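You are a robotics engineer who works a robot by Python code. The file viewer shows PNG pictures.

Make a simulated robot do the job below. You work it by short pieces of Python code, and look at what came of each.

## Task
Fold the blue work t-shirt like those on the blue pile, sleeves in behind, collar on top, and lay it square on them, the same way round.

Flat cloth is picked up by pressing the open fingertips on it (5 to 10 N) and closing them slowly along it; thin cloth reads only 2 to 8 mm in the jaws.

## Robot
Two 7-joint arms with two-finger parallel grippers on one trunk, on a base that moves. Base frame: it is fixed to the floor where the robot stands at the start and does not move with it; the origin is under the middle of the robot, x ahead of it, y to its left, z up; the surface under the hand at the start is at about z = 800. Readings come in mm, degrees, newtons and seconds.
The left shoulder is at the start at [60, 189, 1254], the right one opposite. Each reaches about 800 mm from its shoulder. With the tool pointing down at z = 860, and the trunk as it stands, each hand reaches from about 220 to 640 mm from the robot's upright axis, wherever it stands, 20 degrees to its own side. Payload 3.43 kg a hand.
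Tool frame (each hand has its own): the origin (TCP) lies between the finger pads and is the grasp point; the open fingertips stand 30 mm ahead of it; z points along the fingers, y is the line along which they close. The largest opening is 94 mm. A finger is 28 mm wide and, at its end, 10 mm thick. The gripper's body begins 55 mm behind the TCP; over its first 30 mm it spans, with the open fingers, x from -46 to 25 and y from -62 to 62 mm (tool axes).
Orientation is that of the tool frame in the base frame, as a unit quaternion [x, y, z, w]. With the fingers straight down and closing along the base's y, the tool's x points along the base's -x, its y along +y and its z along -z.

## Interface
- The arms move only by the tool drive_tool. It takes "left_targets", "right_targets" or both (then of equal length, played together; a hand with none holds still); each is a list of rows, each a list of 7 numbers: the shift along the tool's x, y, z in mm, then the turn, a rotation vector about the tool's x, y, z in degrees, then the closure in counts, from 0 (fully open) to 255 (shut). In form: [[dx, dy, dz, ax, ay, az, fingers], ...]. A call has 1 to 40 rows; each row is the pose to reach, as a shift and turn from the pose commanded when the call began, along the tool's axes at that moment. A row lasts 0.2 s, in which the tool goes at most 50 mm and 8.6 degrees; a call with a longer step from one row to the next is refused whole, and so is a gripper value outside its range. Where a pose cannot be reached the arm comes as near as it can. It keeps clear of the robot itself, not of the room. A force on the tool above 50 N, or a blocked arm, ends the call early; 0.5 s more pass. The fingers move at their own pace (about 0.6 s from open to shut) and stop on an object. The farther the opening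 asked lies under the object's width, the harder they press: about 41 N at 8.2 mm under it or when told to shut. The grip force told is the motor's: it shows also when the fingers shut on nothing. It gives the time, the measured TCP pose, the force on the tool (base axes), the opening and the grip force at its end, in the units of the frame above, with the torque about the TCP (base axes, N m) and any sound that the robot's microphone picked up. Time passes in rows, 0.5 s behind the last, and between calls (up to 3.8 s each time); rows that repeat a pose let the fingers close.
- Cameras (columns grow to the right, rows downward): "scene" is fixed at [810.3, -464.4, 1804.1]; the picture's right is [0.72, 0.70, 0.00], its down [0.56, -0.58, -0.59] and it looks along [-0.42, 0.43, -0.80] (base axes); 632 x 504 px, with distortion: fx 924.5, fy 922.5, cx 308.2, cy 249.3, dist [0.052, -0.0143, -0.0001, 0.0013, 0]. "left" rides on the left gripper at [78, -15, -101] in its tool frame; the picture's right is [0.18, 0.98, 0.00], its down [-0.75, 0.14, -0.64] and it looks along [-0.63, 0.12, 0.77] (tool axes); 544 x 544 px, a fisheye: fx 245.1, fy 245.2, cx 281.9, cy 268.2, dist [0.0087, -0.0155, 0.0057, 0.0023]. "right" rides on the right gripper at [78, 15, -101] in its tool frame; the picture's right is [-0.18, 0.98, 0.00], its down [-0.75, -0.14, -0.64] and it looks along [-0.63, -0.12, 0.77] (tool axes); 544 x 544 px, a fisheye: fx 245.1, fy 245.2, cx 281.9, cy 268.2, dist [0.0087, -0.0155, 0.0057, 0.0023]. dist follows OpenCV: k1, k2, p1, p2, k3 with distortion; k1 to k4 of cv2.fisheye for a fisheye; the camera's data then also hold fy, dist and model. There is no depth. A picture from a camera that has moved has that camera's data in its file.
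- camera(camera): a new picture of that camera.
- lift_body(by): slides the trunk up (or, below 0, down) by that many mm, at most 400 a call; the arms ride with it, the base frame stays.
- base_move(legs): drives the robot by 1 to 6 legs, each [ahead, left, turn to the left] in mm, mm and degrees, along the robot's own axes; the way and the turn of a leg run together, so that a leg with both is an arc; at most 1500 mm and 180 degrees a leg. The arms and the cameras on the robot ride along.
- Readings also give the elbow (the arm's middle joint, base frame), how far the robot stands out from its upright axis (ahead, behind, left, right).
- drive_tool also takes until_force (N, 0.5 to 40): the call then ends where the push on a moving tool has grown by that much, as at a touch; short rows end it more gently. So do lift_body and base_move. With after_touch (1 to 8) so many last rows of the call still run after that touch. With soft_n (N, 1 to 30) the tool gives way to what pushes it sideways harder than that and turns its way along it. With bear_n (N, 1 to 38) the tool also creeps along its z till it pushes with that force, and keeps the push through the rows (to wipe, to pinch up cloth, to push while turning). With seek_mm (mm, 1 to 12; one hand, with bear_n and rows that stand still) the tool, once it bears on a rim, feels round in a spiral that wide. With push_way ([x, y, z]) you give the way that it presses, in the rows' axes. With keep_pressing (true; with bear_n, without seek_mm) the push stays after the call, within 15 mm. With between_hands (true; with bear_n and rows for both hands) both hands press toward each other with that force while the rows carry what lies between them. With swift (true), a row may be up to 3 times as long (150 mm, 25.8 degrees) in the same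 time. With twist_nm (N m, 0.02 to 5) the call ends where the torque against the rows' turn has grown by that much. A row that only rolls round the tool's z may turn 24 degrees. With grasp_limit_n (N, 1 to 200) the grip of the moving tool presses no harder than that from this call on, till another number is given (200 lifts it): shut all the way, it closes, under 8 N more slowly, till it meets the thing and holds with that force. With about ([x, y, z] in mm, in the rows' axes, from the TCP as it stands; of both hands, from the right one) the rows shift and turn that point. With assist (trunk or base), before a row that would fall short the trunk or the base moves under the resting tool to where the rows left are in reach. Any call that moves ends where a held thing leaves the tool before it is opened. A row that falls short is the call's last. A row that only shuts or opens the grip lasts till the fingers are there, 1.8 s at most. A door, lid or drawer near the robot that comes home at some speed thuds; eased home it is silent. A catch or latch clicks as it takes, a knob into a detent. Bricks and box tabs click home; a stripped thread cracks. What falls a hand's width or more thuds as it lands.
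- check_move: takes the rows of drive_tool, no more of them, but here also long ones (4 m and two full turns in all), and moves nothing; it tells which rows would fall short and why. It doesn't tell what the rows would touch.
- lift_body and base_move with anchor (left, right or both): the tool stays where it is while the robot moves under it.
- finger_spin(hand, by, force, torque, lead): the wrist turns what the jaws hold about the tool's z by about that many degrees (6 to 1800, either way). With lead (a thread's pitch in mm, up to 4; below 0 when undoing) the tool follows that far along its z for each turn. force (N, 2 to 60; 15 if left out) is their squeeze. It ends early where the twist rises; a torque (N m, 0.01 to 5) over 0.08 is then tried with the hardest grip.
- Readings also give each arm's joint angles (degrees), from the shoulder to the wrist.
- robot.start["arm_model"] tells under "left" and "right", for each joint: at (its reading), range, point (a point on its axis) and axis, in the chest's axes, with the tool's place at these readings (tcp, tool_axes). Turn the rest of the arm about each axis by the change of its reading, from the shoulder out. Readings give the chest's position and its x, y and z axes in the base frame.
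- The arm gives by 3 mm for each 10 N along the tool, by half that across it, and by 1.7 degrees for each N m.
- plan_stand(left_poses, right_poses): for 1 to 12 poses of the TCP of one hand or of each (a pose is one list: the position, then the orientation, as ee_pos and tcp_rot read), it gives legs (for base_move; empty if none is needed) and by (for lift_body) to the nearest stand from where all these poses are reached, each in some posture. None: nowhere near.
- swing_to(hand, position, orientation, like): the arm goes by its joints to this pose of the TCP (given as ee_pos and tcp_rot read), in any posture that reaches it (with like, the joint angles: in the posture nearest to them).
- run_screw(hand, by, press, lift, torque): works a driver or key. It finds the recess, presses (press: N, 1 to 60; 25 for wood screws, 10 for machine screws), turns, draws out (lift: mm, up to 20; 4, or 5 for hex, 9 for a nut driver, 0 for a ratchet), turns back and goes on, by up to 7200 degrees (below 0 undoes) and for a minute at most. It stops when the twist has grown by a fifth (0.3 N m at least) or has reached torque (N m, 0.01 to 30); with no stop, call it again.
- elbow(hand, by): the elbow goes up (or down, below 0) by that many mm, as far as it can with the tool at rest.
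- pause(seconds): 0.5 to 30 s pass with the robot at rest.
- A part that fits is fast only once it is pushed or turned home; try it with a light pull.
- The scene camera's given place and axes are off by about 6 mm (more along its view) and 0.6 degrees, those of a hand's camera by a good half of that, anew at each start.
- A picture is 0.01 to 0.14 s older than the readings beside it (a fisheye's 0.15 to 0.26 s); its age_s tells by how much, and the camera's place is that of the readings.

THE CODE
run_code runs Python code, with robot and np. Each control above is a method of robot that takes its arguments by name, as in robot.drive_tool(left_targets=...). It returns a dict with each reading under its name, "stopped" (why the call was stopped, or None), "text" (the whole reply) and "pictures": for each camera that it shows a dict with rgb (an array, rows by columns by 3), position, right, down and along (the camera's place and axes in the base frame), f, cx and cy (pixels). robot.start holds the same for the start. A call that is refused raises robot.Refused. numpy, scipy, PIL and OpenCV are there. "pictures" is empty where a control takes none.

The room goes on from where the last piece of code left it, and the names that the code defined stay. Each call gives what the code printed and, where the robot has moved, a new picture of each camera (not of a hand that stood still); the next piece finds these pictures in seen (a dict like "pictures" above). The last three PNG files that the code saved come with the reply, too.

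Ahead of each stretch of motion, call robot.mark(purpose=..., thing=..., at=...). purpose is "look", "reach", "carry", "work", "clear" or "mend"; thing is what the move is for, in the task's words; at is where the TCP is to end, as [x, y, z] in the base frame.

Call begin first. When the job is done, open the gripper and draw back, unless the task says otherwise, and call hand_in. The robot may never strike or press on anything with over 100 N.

Request:
begin()

```text
The code runs in /workdir/runs/start0.
clock: 0.0
left_ee_pos: [338.2, 104.5, 1094.6]
left_tcp_rot: [0.004, 1.0, 0.001, 0.0]
left_ft_force: [0.0, 0.0, 0.0]
left_ft_torque: [0.0, 0.0, 0.0]
left_opening: 93.8
left_grasp_force: 0.0
left_joint angles: [-17.0, 7.6, 25.5, 120.1, -0.3, 26.7, 16.7]
left_elbow: [191.0, 148.9, 1526.0]
right_ee_pos: [309.8, -160.2, 1041.8]
right_tcp_rot: [-0.003, 1.0, 0.0, 0.001]
right_ft_force: [0.0, 0.0, 0.0]
right_ft_torque: [0.0, 0.0, 0.0]
right_opening: 93.8
right_grasp_force: 0.0
right_joint angles: [-6.7, 2.5, 43.2, 119.0, -0.1, 15.2, 6.4]
right_elbow: [203.9, -172.0, 1499.1]
trunk travel left (down, up): [-826.0, 164.0]
robot x, y, heading: [-0.5, -0.8, -0.1]
stands out: [380.0, 230.0, 270.0, 260.0]
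chest position: [1.2, -0.2, 1254.0]
chest axes: [[1.0, 0.0, -0.001], [0.0, 1.0, 0.0002], [0.001, -0.0002, 1.0]]
at 0 s; pictures: scene, right, left
```

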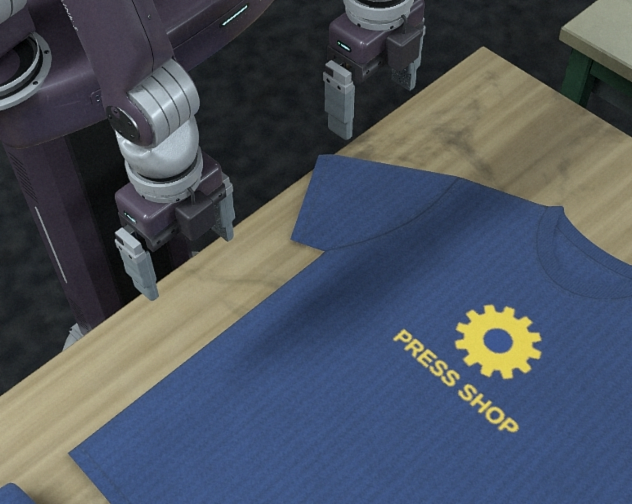

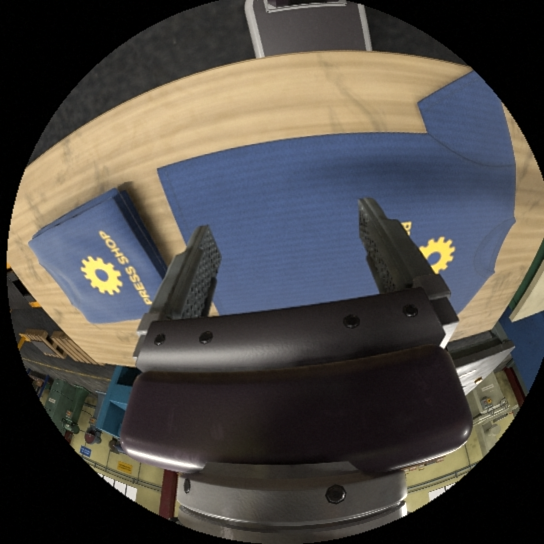

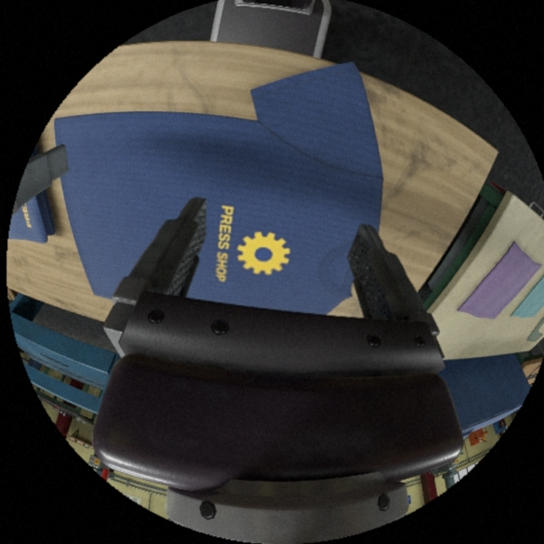

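```python
import numpy as np, cv2
from PIL import Image
print(robot.start.keys())
for k,v in robot.start['pictures'].items():
    print(k,{a:(b if a!='rgb' else b.shape) for a,b in v.items()})
print(robot.start['arm_model'])
print(robot.start['text'])
```

```text
dict_keys(['stopped', 'text', 'clock', 'left_ee_pos', 'left_tcp_rot', 'left_ft_force', 'left_ft_torque', 'left_opening', 'left_grasp_force', 'left_joint angles', 'left_elbow', 'right_ee_pos', 'right_tcp_rot', 'right_ft_force', 'right_ft_torque', 'right_opening', 'right_grasp_force', 'right_joint angles', 'right_elbow', 'trunk travel left (down, up)', 'robot x, y, heading', 'stands out', 'chest position', 'chest axes', 'pictures', 'arm_model'])
scene {'position': array([ 810.3, -464.4, 1804.1]), 'right': array([0.7155, 0.6986, 0.    ]), 'down': array([ 0.5619, -0.5754, -0.5942]), 'along': array([-0.4152,  0.4251, -0.8043]), 'f': 924.5, 'cx': 308.2, 'cy': 249.3, 'fy': 922.5, 'dist': array([ 0.052 , -0.0143, -0.0001,  0.0013,  0.    ]), 'model': 'radial', 'age_s': 0.04, 'rgb': (504, 632, 3)}
right {'position': array([ 231.9, -145.3, 1143.9]), 'right': array([ 1.782e-01,  9.840e-01, -1.000e-04]), 'down': array([ 0.7533, -0.1363,  0.6434]), 'along': array([ 0.6331, -0.1148, -0.7655]), 'f': 245.1, 'cx': 281.9, 'cy': 268.2, 'fy': 245.2, 'dist': array([ 0.0087, -0.0155,  0.0057,  0.0023]), 'model': 'fisheye', 'age_s': 0.21, 'rgb': (544, 544, 3)}
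left {'position': array([ 260.8,   90.6, 1194.8]), 'right': array([-0.1759,  0.9844,  0.0013]), 'down': array([0.7542, 0.1339, 0.6428]), 'along': array([ 0.6327,  0.1141, -0.766 ]), 'f': 245.1, 'cx': 281.9, 'cy': 268.2, 'fy': 245.2, 'dist': array([ 0.0087, -0.0155,  0.0057,  0.0023]), 'model': 'fisheye', 'age_s': 0.237, 'rgb': (544, 544, 3)}
{'left': {'at': [-17.0, 7.59, 25.5, 120.14, -0.26, 26.72, 16.72], 'range': [[-129.0, 129.0], [-18.0, 155.0], [-26.0, 95.0], [2.0, 147.0], [-164.0, 164.0], [-115.0, 55.0], [-172.0, 172.0]], 'point': [[58.9, 189.0, -99.6], [58.8, 189.0, 0.4], [78.7, 182.9, 157.8], [189.2, 149.1, 272.0], [256.2, 128.6, 210.4], [335.6, 104.4, 46.3], [335.7, 104.5, -23.7]], 'axis': [[-0.001, 0.0002, 1.0], [0.2924, 0.9563, 0.0001], [0.2924, 0.9563, 0.0001], [0.2924, 0.9563, 0.0001], [-0.4317, 0.1319, 0.8923], [0.2963, 0.9551, 0.0022], [-0.0025, -0.0015, 1.0]], 'slides': [False, False, False, False, False, False, False], 'tcp': [336.1, 104.7, -158.7], 'tool_axes': [[-1.0, 0.0089, -0.0025], [0.0089, 1.0, 0.0015], [0.0025, 0.0015, -1.0]]}, 'right': {'at': [-6.66, 2.47, 43.16, 119.03, -0.1, 15.2, 6.44], 'range': [[-129.0, 129.0], [-18.0, 155.0], [-26.0, 95.0], [2.0, 147.0], [-164.0, 164.0], [-115.0, 55.0], [-172.0, 172.0]], 'point': [[58.9, -188.6, -99.5], [58.8, -188.6, 0.5], [65.4, -187.8, 159.1], [202.1, -171.8, 245.5], [258.2, -165.3, 171.2], [306.7, -159.7, -6.1], [306.9, -159.7, -76.1]], 'axis': [[0.001, -0.0002, -1.0], [-0.116, 0.9933, -0.0003], [-0.116, 0.9933, -0.0003], [-0.116, 0.9933, -0.0003], [0.2637, 0.0305, -0.9641], [-0.1176, 0.9931, -0.0007], [0.0035, -0.0003, -1.0]], 'slides': [False, False, False, False, False, False, False], 'tcp': [307.4, -159.8, -211.1], 'tool_axes': [[-1.0, -0.0054, -0.0035], [-0.0054, 1.0, -0.0003], [0.0035, -0.0003, -1.0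]]}}
clock: 0.0
left_ee_pos: [338.2, 104.5, 1094.6]
left_tcp_rot: [0.004, 1.0, 0.001, 0.0]
left_ft_force: [0.0, 0.0, 0.0]
left_ft_torque: [0.0, 0.0, 0.0]
left_opening: 93.8
left_grasp_force: 0.0
left_joint angles: [-17.0, 7.6, 25.5, 120.1, -0.3, 26.7, 16.7]
left_elbow: [191.0, 148.9, 1526.0]
right_ee_pos: [309.8, -160.2, 1041.8]
right_tcp_rot: [-0.003, 1.0, 0.0, 0.001]
right_ft_force: [0.0, 0.0, 0.0]
right_ft_torque: [0.0, 0.0, 0.0]
right_opening: 93.8
right_grasp_force: 0.0
right_joint angles: [-6.7, 2.5, 43.2, 119.0, -0.1, 15.2, 6.4]
right_elbow: [203.9, -172.0, 1499.1]
trunk travel left (down, up): [-826.0, 164.0]
robot x, y, heading: [-0.5, -0.8, -0.1]
stands out: [380.0, 230.0, 270.0, 260.0]
chest position: [1.2, -0.2, 1254.0]
chest axes: [[1.0, 0.0, -0.001], [0.0, 1.0, 0.0002], [0.001, -0.0002, 1.0]]
at 0 s; pictures: none, as the robot has not moved
```

```python
def project(pic,P):
    P=np.asarray(P,float); sh=P.shape[:-1]
    d=P.reshape(-1,3)-pic['position']
    X=d@pic['right'];Y=d@pic['down'];Z=d@pic['along']
    k=pic['dist']
    if pic['model']=='fisheye':
        r=np.hypot(X,Y)+1e-9; th=np.arctan2(r,Z)
        td=th*(1+k[0]*th**2+k[1]*th**4+k[2]*th**6+k[3]*th**8)
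        u=pic['f']*td*X/r+pic['cx']; v=pic['fy']*td*Y/r+pic['cy']
        bad=th>1.45
    else:
        x=X/Z;y=Y/Z;r2=x*x+y*y
        c=1+k[0]*r2+k[1]*r2**2+k[4]*r2**3
        u=pic['f']*(x*c+2*k[2]*x*y+k[3]*(r2+2*x*x))+pic['cx']
        v=pic['fy']*(y*c+k[2]*(r2+2*y*y)+2*k[3]*x*y)+pic['cy']
        bad=(Z<=0)|(r2>1)
    u[bad]=-1e4;v[bad]=-1e4
    return np.stack([u,v],-1).reshape(*sh,2)
def ray(pic,uv):
    K=np.array([[pic['f'],0,pic['cx']],[0,pic['fy'],pic['cy']],[0,0,1.]])
    if pic['model']=='fisheye':
        x=(uv[0]-pic['cx'])/pic['f'];y=(uv[1]-pic['cy'])/pic['fy']
        td=np.hypot(x,y)+1e-12;k=pic['dist'];th=td
        for i in range(30):
            th=td/(1+k[0]*th**2+k[1]*th**4+k[2]*th**6+k[3]*th**8)
        d=np.array([np.sin(th)*x/td,np.sin(th)*y/td,np.cos(th)])
    else:
        p=cv2.undistortPoints(np.array([[uv]],float),K,pic['dist'])[0,0]
        d=np.array([p[0],p[1],1.]);d/=np.linalg.norm(d)
    return d[0]*pic['right']+d[1]*pic['down']+d[2]*pic['along']
def onplane(pic,uv,z=800):
    r=ray(pic,uv);t=(z-pic['position'][2])/r[2]
    return pic['position']+t*r
def tri(*obs):
    A=np.zeros((3,3));b=np.zeros(3)
    for pic,uv in obs:
        r=ray(pic,uv);M=np.eye(3)-np.outer(r,r);A+=M;b+=M@pic['position']
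    p=np.linalg.solve(A,b)
    res=[np.linalg.norm(np.cross(p-pic['position'],ray(pic,uv))) for pic,uv in obs]
    return p.round(1),np.round(res,1)
def ortho(pic,z=800,xr=(100,1100),yr=(-900,700),s=0.75,grid=100,name=None):
    # picture: up = +x, left = +y
    H=int((xr[1]-xr[0])*s);W=int((yr[1]-yr[0])*s)
    xs=xr[1]-(np.arange(H)+.5)/s; ys=yr[1]-(np.arange(W)+.5)/s
    X,Y=np.meshgrid(xs,ys,indexing='ij')
    uv=project(pic,np.stack([X,Y,np.full_like(X,z)],-1)).astype(np.float32)
    im=cv2.remap(np.ascontiguousarray(pic['rgb']),uv[...,0],uv[...,1],cv2.INTER_CUBIC)
    if grid:
        ov=im.copy()
        for x in range(int(np.ceil(xr[0]/grid))*grid,int(xr[1])+1,grid):
            r=int(round((xr[1]-x)*s-.5));cv2.line(ov,(0,r),(W,r),(255,255,255),1)
        for y in range(int(np.ceil(yr[0]/grid))*grid,int(yr[1])+1,grid):
            c=int(round((yr[1]-y)*s-.5));cv2.line(ov,(c,0),(c,H),(255,255,255),1)
        im=cv2.addWeighted(ov,.25,im,.75,0)
        for x in range(int(np.ceil(xr[0]/grid))*grid,int(xr[1])+1,grid):
            r=int((xr[1]-x)*s);cv2.putText(im,str(x),(2,r-2),0,.4,(255,80,80),1)
        for y in range(int(np.ceil(yr[0]/grid))*grid,int(yr[1])+1,grid):
            c=int((yr[1]-y)*s);cv2.putText(im,str(y),(c+2,12),0,.4,(255,80,80),1)
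    if name: Image.fromarray(im).save(name)
    return im
S0=robot.start['pictures']
for k in S0: ortho(S0[k],name=f'o_{k}.png')
```

```text
at 0 s; pictures: o_scene.png, o_right.png, o_left.png
```

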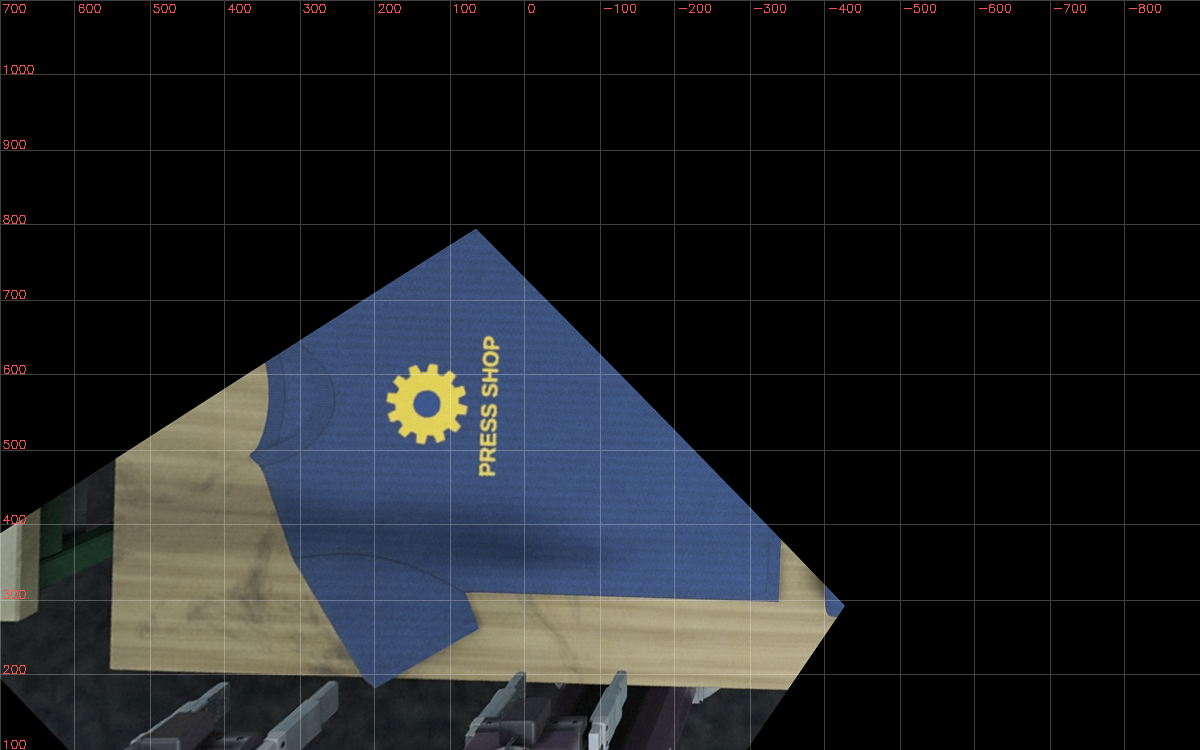

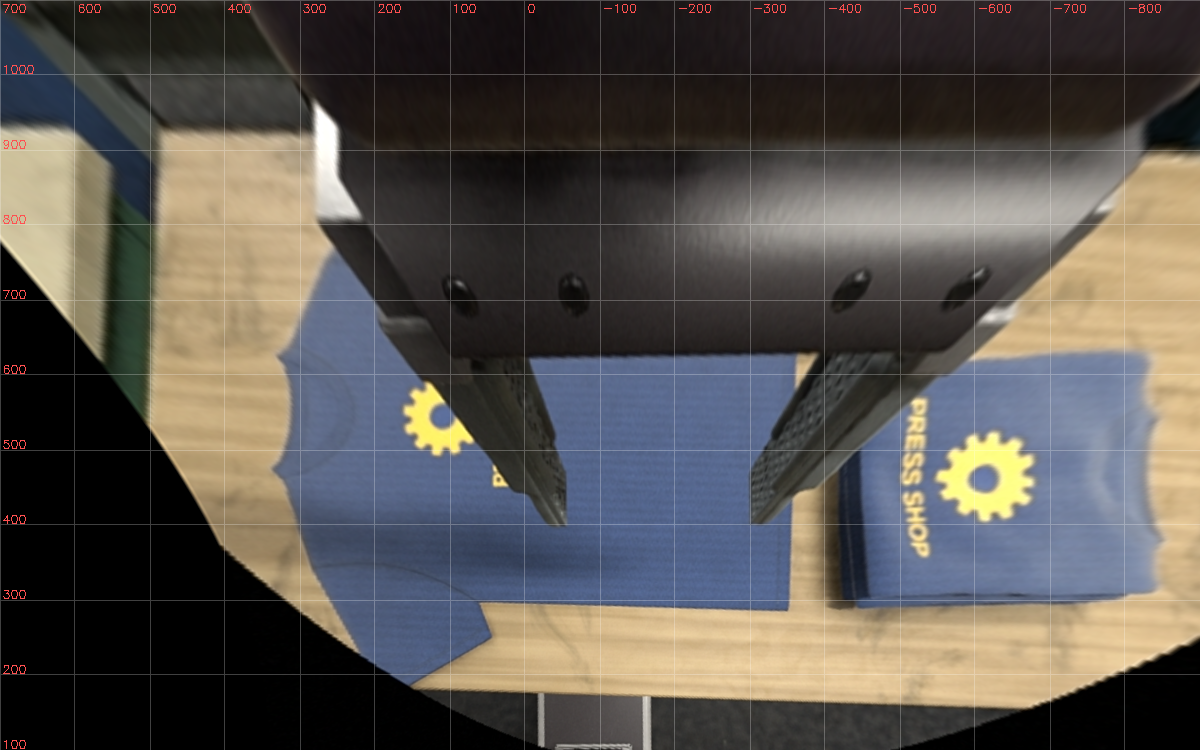

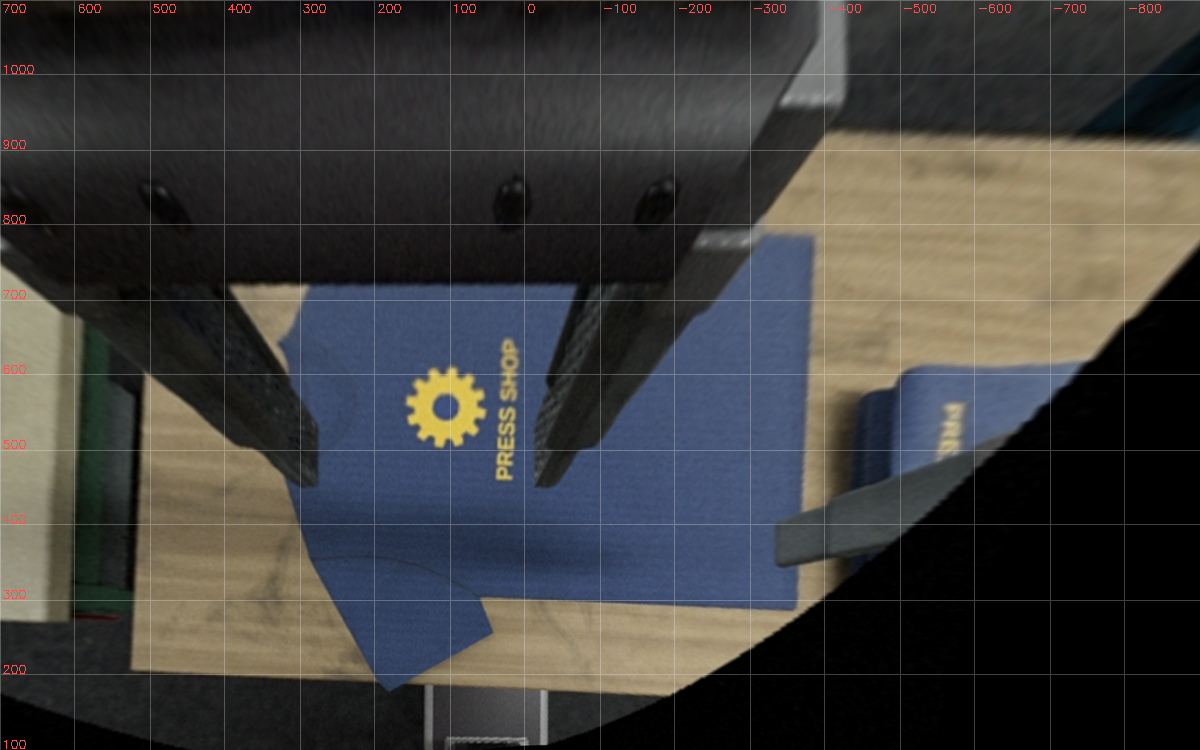

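```python
def zoom(pic,box,s,name,gain=1.0):
    x0,y0,x1,y1=box
    im=cv2.resize(np.ascontiguousarray(pic['rgb'][y0:y1,x0:x1]),None,fx=s,fy=s,interpolation=cv2.INTER_CUBIC)
    im=np.clip(im.astype(float)*gain,0,255).astype(np.uint8)
    Image.fromarray(im).save(name);return im
def avgpic(cam,n=6):
    ps=[robot.camera(camera=cam)['pictures'][cam] for i in range(n)]
    p=dict(ps[-1]);p['rgb']=np.mean([q['rgb'].astype(float) for q in ps],0).round().astype(np.uint8);return p
A0={k:avgpic(k,4) for k in ['scene','left','right']}
zoom(A0['right'],(10,160,200,350),5,'z1.png',1.2)
zoom(A0['scene'],(432,150,632,350),5,'z2.png',1.4)
zoom(A0['left'],(0,100,140,320),5,'z3.png',1.5)
```

```text
at 0 s; pictures: z1.png, z2.png, z3.png
```

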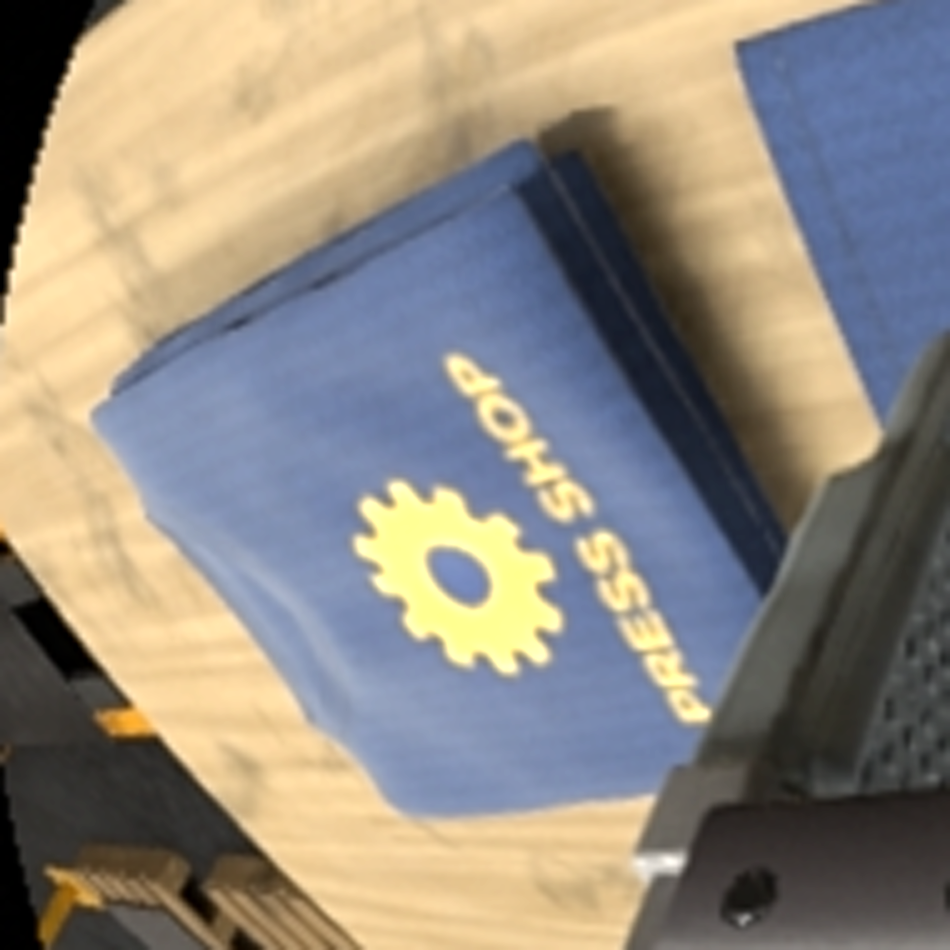

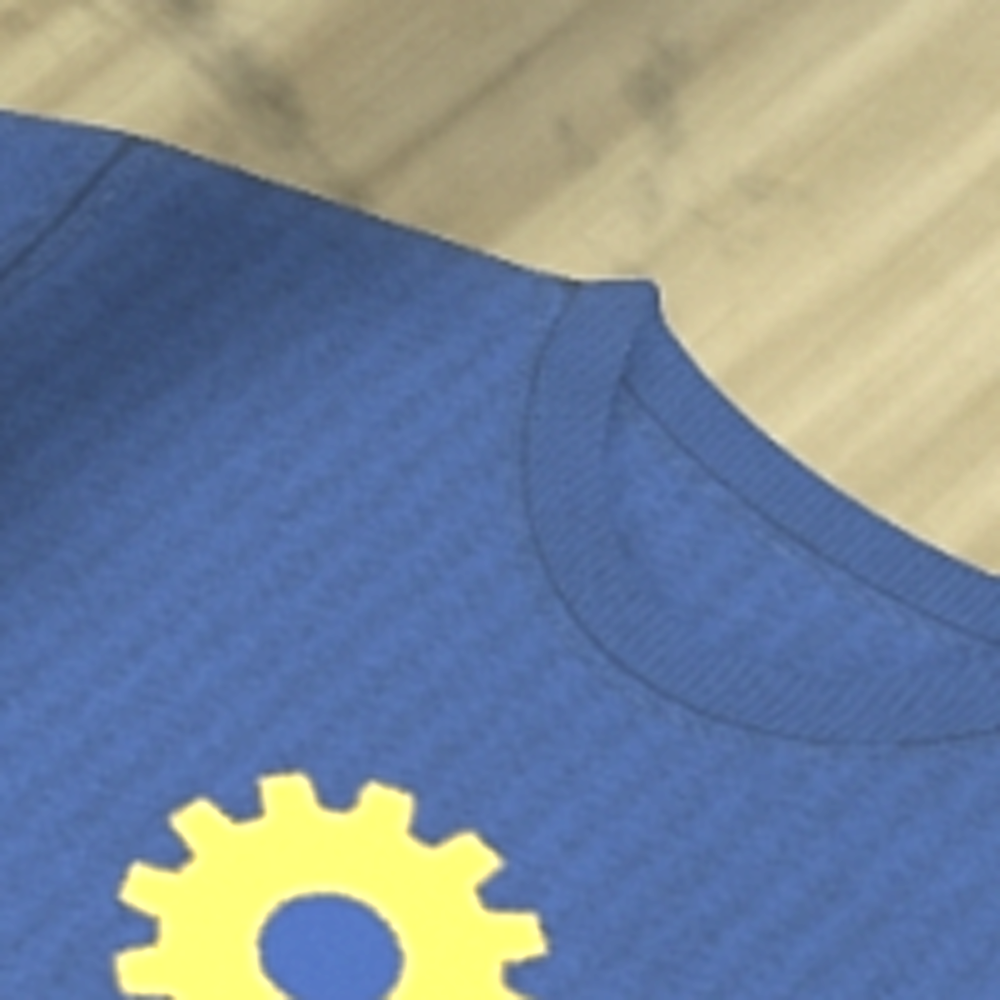

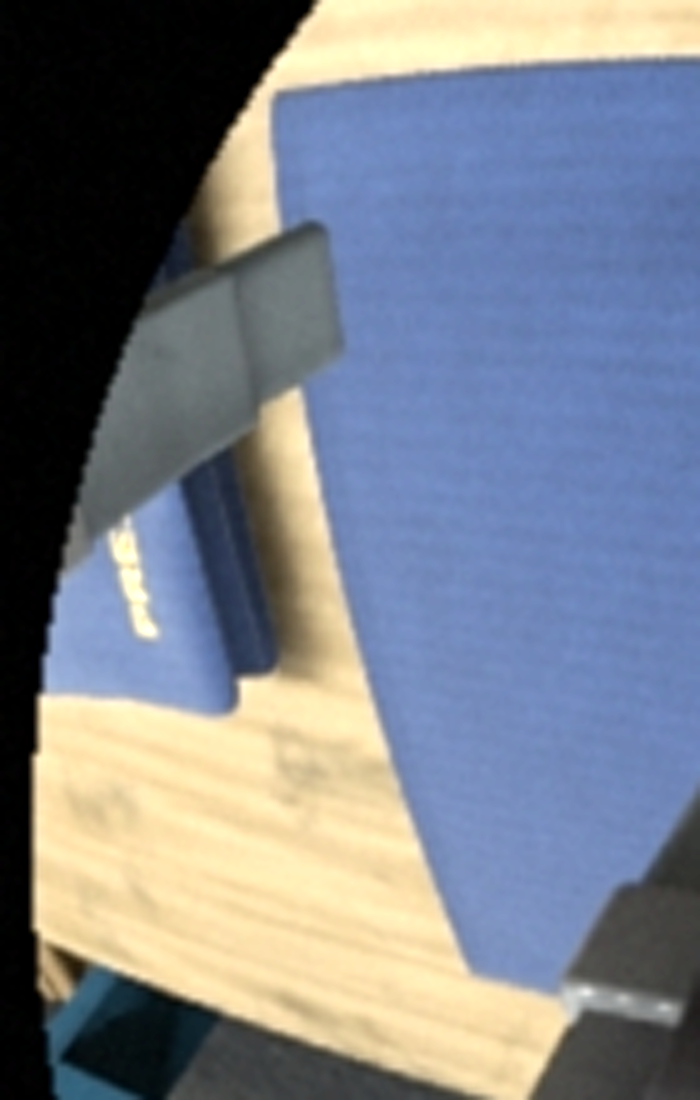

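```python
def crop_marks(pic,pts,s=8,h=14):
    tiles=[]
    for (u,v) in pts:
        M=np.array([[s,0,-(u-h)*s],[0,s,-(v-h)*s]],float)
        t=cv2.warpAffine(np.ascontiguousarray(pic['rgb']),M,(2*h*s,2*h*s),flags=cv2.INTER_CUBIC)
        t=np.clip(t*1.3,0,255).astype(np.uint8)
        cv2.drawMarker(t,(h*s,h*s),(255,0,0),cv2.MARKER_CROSS,12,1);tiles.append(t)
    return np.hstack(tiles)
F={'scene':[(497.5,341),(68.5,452.5),(325,251),(290.5,239),(562,206)],
   'left':[(263,253.5),(54.5,118.5),(258,120),(250.5,90),(0,0)],
   'right':[(436.5,256),(157,168.5),(427,133),(417,103.5),(494,272)]}
Image.fromarray(np.vstack([crop_marks(A0[k],F[k]) for k in F])).save('z1.png')
for i in range(4):
    print(i,tri(*[(A0[k],F[k][i]) for k in F]),tri(*[(A0[k],F[k][i]) for k in ['left','right']]))
    print('   ',[onplane(A0[k],F[k][i]).round(0) for k in F])
```

```text
0 (array([555.5, 118.7, 797.4]), array([12.8, 13.5, 10.4])) (array([534.4, 105.6, 816.9]), array([7., 7.]))
    [array([562., 130., 800.]), array([556., 105., 800.]), array([540., 117., 800.])]
1 (array([ 290.2, -342.9,  807.1]), array([11.7,  6.5,  5.7])) (array([ 284.8, -340.4,  815.6]), array([1. , 1.1]))
    [array([ 298., -337.,  800.]), array([ 287., -359.,  800.]), array([ 286., -349.,  800.])]
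2 (array([304. ,  68.8, 797.5]), array([13.1,  7.2,  7.7])) (array([300.4,  62. , 799. ]), array([3., 3.]))
    [array([310.,  80., 800.]), array([303.,  62., 800.]), array([297.,  61., 800.])]
3 (array([257.7,  49.7, 801.3]), array([12.6,  6.3,  7.7])) (array([254.3,  43.6, 801.4]), array([2.4, 2.4]))
    [array([263.,  62., 800.]), array([257.,  43., 800.]), array([252.,  45., 800.])]
at 0 s; pictures: z1.png
```

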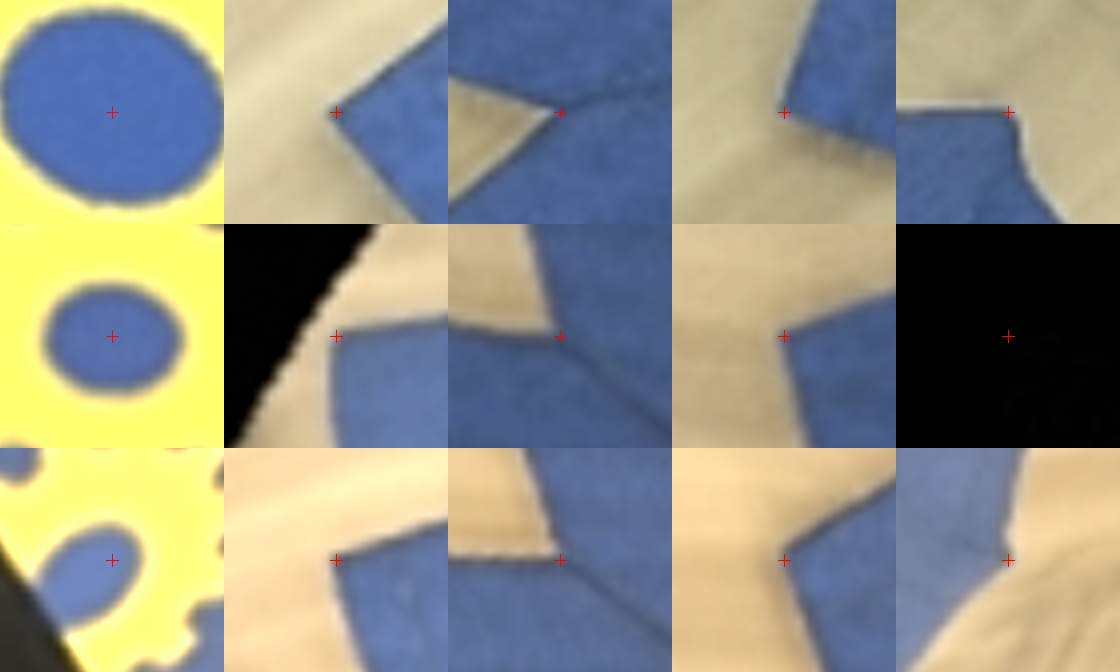

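```python
from scipy.spatial.transform import Rotation as Rot, Slerp
st=robot.start
def tipcorners(st,hand):
    p=np.array(st[hand+'_ee_pos']);R=Rot.from_quat(st[hand+'_tcp_rot']).as_matrix();w=st[hand+'_opening']/2
    pts=[]
    for sy in (-1,1):
        for x,y in [(-14,w),(14,w),(14,w+10),(-14,w+10)]:
            pts.append(p+R@np.array([x,sy*y,30]))
    return np.array(pts)
def drawzoom(pic,box,s,polys,gain=1.3):
    x0,y0,x1,y1=box
    M=np.array([[s,0,-x0*s],[0,s,-y0*s]],float)
    t=cv2.warpAffine(np.ascontiguousarray(pic['rgb']),M,((x1-x0)*s,(y1-y0)*s),flags=cv2.INTER_CUBIC)
    t=np.clip(t*gain,0,255).astype(np.uint8)
    for P in polys:
        uv=(project(pic,P)-[x0,y0])*s
        cv2.polylines(t,[np.round(uv).astype(np.int32)],True,(255,0,0),1)
    return t
TL=tipcorners(st,'left');TR=tipcorners(st,'right')
a=drawzoom(A0['scene'],(100,170,260,320),5,[TR[:4],TR[4:]])
b=drawzoom(A0['scene'],(300,20,440,170),5,[TL[:4],TL[4:]])
Image.fromarray(np.hstack([a,b])).save('z1.png')
a=drawzoom(A0['left'],(150,170,420,290),5,[TL[:4],TL[4:]],2)
b=drawzoom(A0['right'],(150,170,420,290),5,[TR[:4],TR[4:]],1.5)
Image.fromarray(np.vstack([a,b])).save('z2.png')
```

```text
at 0 s; pictures: z1.png, z2.png
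```

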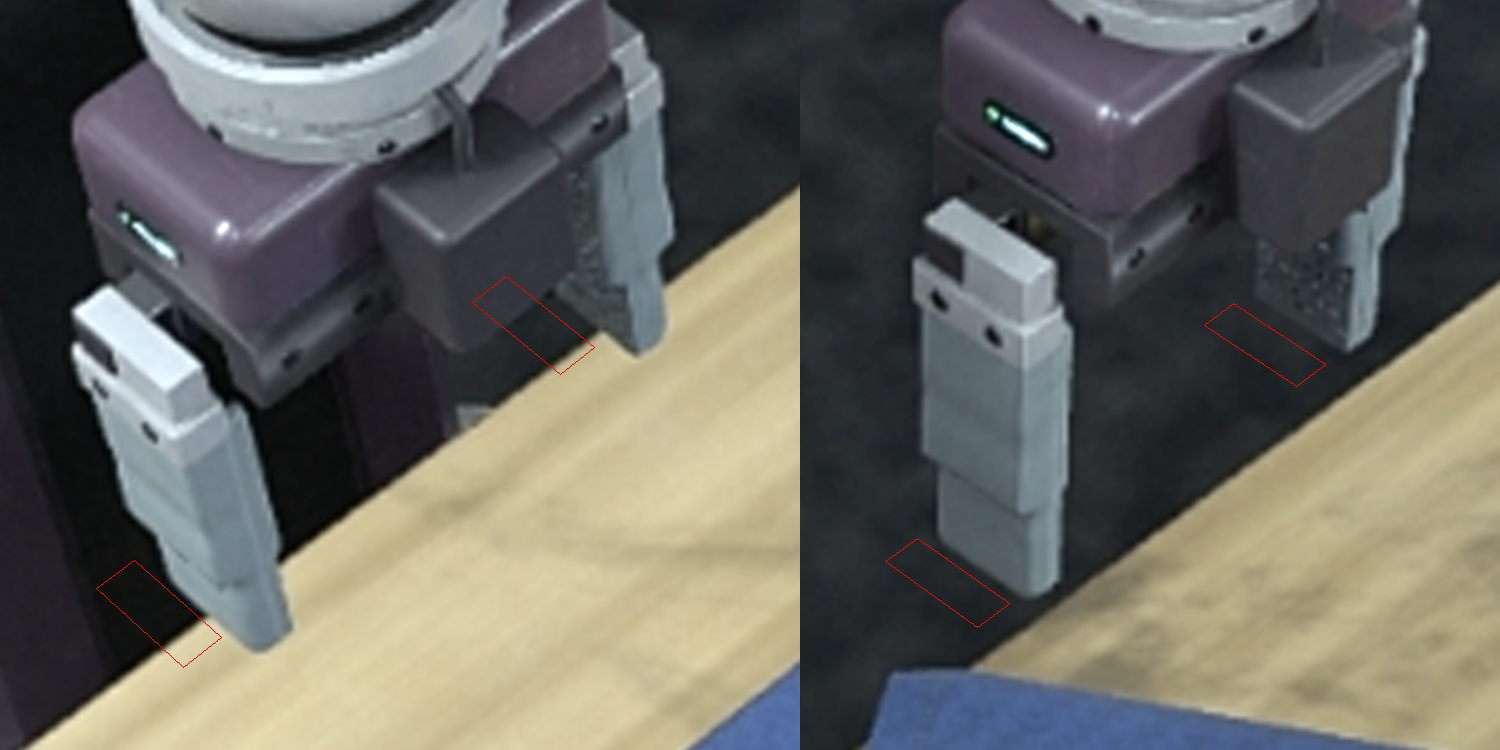

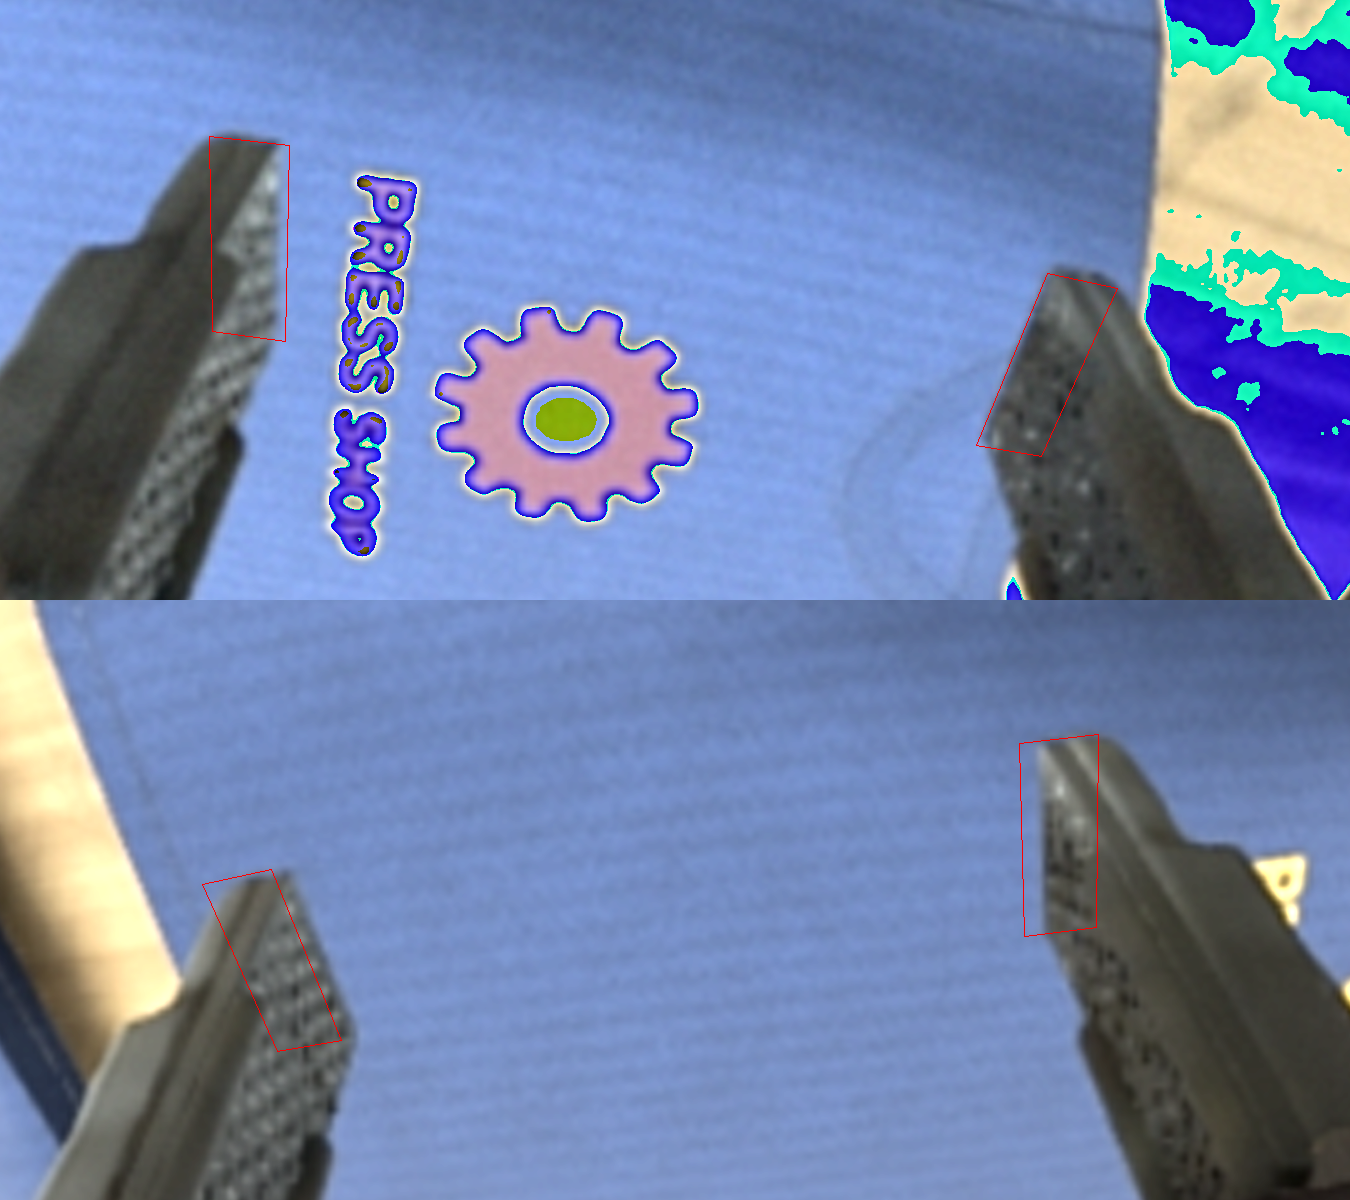

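```python
from scipy.optimize import least_squares
def corr(pic,c):
    # c: rotation (deg) and shift (mm) in the camera's own axes
    B=np.stack([pic['right'],pic['down'],pic['along']],1)
    U,_,Vt=np.linalg.svd(B);B=U@Vt
    B2=B@Rot.from_rotvec(np.radians(c[:3])).as_matrix()
    q=dict(pic);q['right'],q['down'],q['along']=B2.T;q['position']=pic['position']+B@c[3:6];return q
obs_fix=[('scene',TR[:4].mean(0),(72/5,-13/5)),('scene',TR[4:].mean(0),(76/5,-18/5)),('scene',TL[:4].mean(0),(55/5,-26/5)),('scene',TL[4:].mean(0),(52/5,-30/5)),
 ('left',TL[:4].mean(0),(-.8,-.8)),('left',TL[4:].mean(0),(.6,-.6)),('right',TR[:4].mean(0),(3.4,-.4)),('right',TR[4:].mean(0),(3.6,-.2))]
obs_fix=[(k,P,project(A0[k],P)+d) for k,P,d in obs_fix]
feat={'gear':{'scene':(497.3,340.3),'left':(263.2,253.8),'right':(433.3,258)},
'hemN':{'scene':(68,452.5),'left':(54,118),'right':(156.7,168.3)},
'pitN':{'scene':(324.3,251),'left':(257.5,119.7),'right':(426.6,132.7)},
'cuffN':{'scene':(290.3,239.2),'left':(250.2,89.8),'right':(416.6,103.4)},
'neckN':{'scene':(562.8,206),'right':(515.5,219.5)},
'tabNL':{'scene':(483.5,46),'left':(498,152)},
'tipN':{'scene':(319,154.5),'left':(353,62)}}
cams=['scene','left','right']
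names=list(feat)
def res(v):
    C={k:corr(A0[k],v[6*i:6*i+6]) for i,k in enumerate(cams)}
    r=list(v[0:3]/.6)+list(v[3:6]/6)+list(v[6:9]/.45)+list(v[9:12]/3)+list(v[12:15]/.45)+list(v[15:18]/3)
    for k,P,uv in obs_fix: r+=list((project(C[k],P)-uv)/(3 if k=='scene' else 2.5))
    z=v[18];r.append((z-802)/5)
    for j,n in enumerate(names):
        P=np.array([v[19+2*j],v[20+2*j],z-(3 if n in('tabNL','tipN') else 0)])
        for k,uv in feat[n].items(): r+=list((project(C[k],P)-uv)/(.6 if j<4 else 1.5))
    return np.array(r)
v0=np.r_[np.zeros(18),802,np.concatenate([onplane(A0['scene'],feat[n]['scene'])[:2] for n in names])]
sol=least_squares(res,v0);v=sol.x
print(v[:18].reshape(3,6).round(2),v[18],np.round(sol.fun,1))
for j,n in enumerate(names):print(n,v[19+2*j:21+2*j].round(1))
CAL={k:v[6*i:6*i+6] for i,k in enumerate(cams)}
def cal(pics): return {k:corr(p,CAL[k]) for k,p in pics.items()}
C0=cal(A0)
ortho(C0['scene'],z=v[18],xr=(150,850),yr=(-450,450),s=1.4,grid=50,name='z1.png')
ortho(C0['right'],z=850,xr=(200,650),yr=(-850,-330),s=2,grid=50,name='z2.png')
ortho(C0['left'],z=v[18],xr=(150,950),yr=(-750,550),s=1,grid=50,name='z3.png')
```

```text
[[-0.17 -0.6   0.68 -4.02  2.3   0.24]
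 [ 0.25  0.59  0.15 -1.19  0.09  1.16]
 [-0.38 -0.09  0.63 -2.01  0.43 -1.44]] 798.7931931885364 [-0.3 -1.   1.1 -0.7  0.4  0.   0.6  1.3  0.3 -0.4  0.   0.4 -0.8 -0.2
  1.4 -0.7  0.1 -0.5  0.  -0.1 -0.6 -0.   0.4 -0.   0.4 -0.1 -0.2  0.6
 -0.4  0.5  0.1 -0.3 -0.6 -0.9 -0.6 -0.2  0.4  0.8  0.1 -0.2 -0.1 -0.
 -0.   0.6 -0.2 -0.3  0.3 -0.1 -0.4 -0.7 -0.2  0.6  0.5  0.4  0.4  0.1
 -0.1 -0.1 -0.4 -0.4 -0.5  0.1  1.2  0.1 -0.3 -0.4 -0.1  0.2  0.1 -0.
 -0.3]
gear [553.9 110.4]
hemN [ 285.9 -352.2]
pitN [301.6  62.9]
cuffN [255.2  45.2]
neckN [486.2 345.4]
tabNL [204.4 534.3]
tipN [174.9 185.8]
at 0 s; pictures: z1.png, z2.png, z3.png
```

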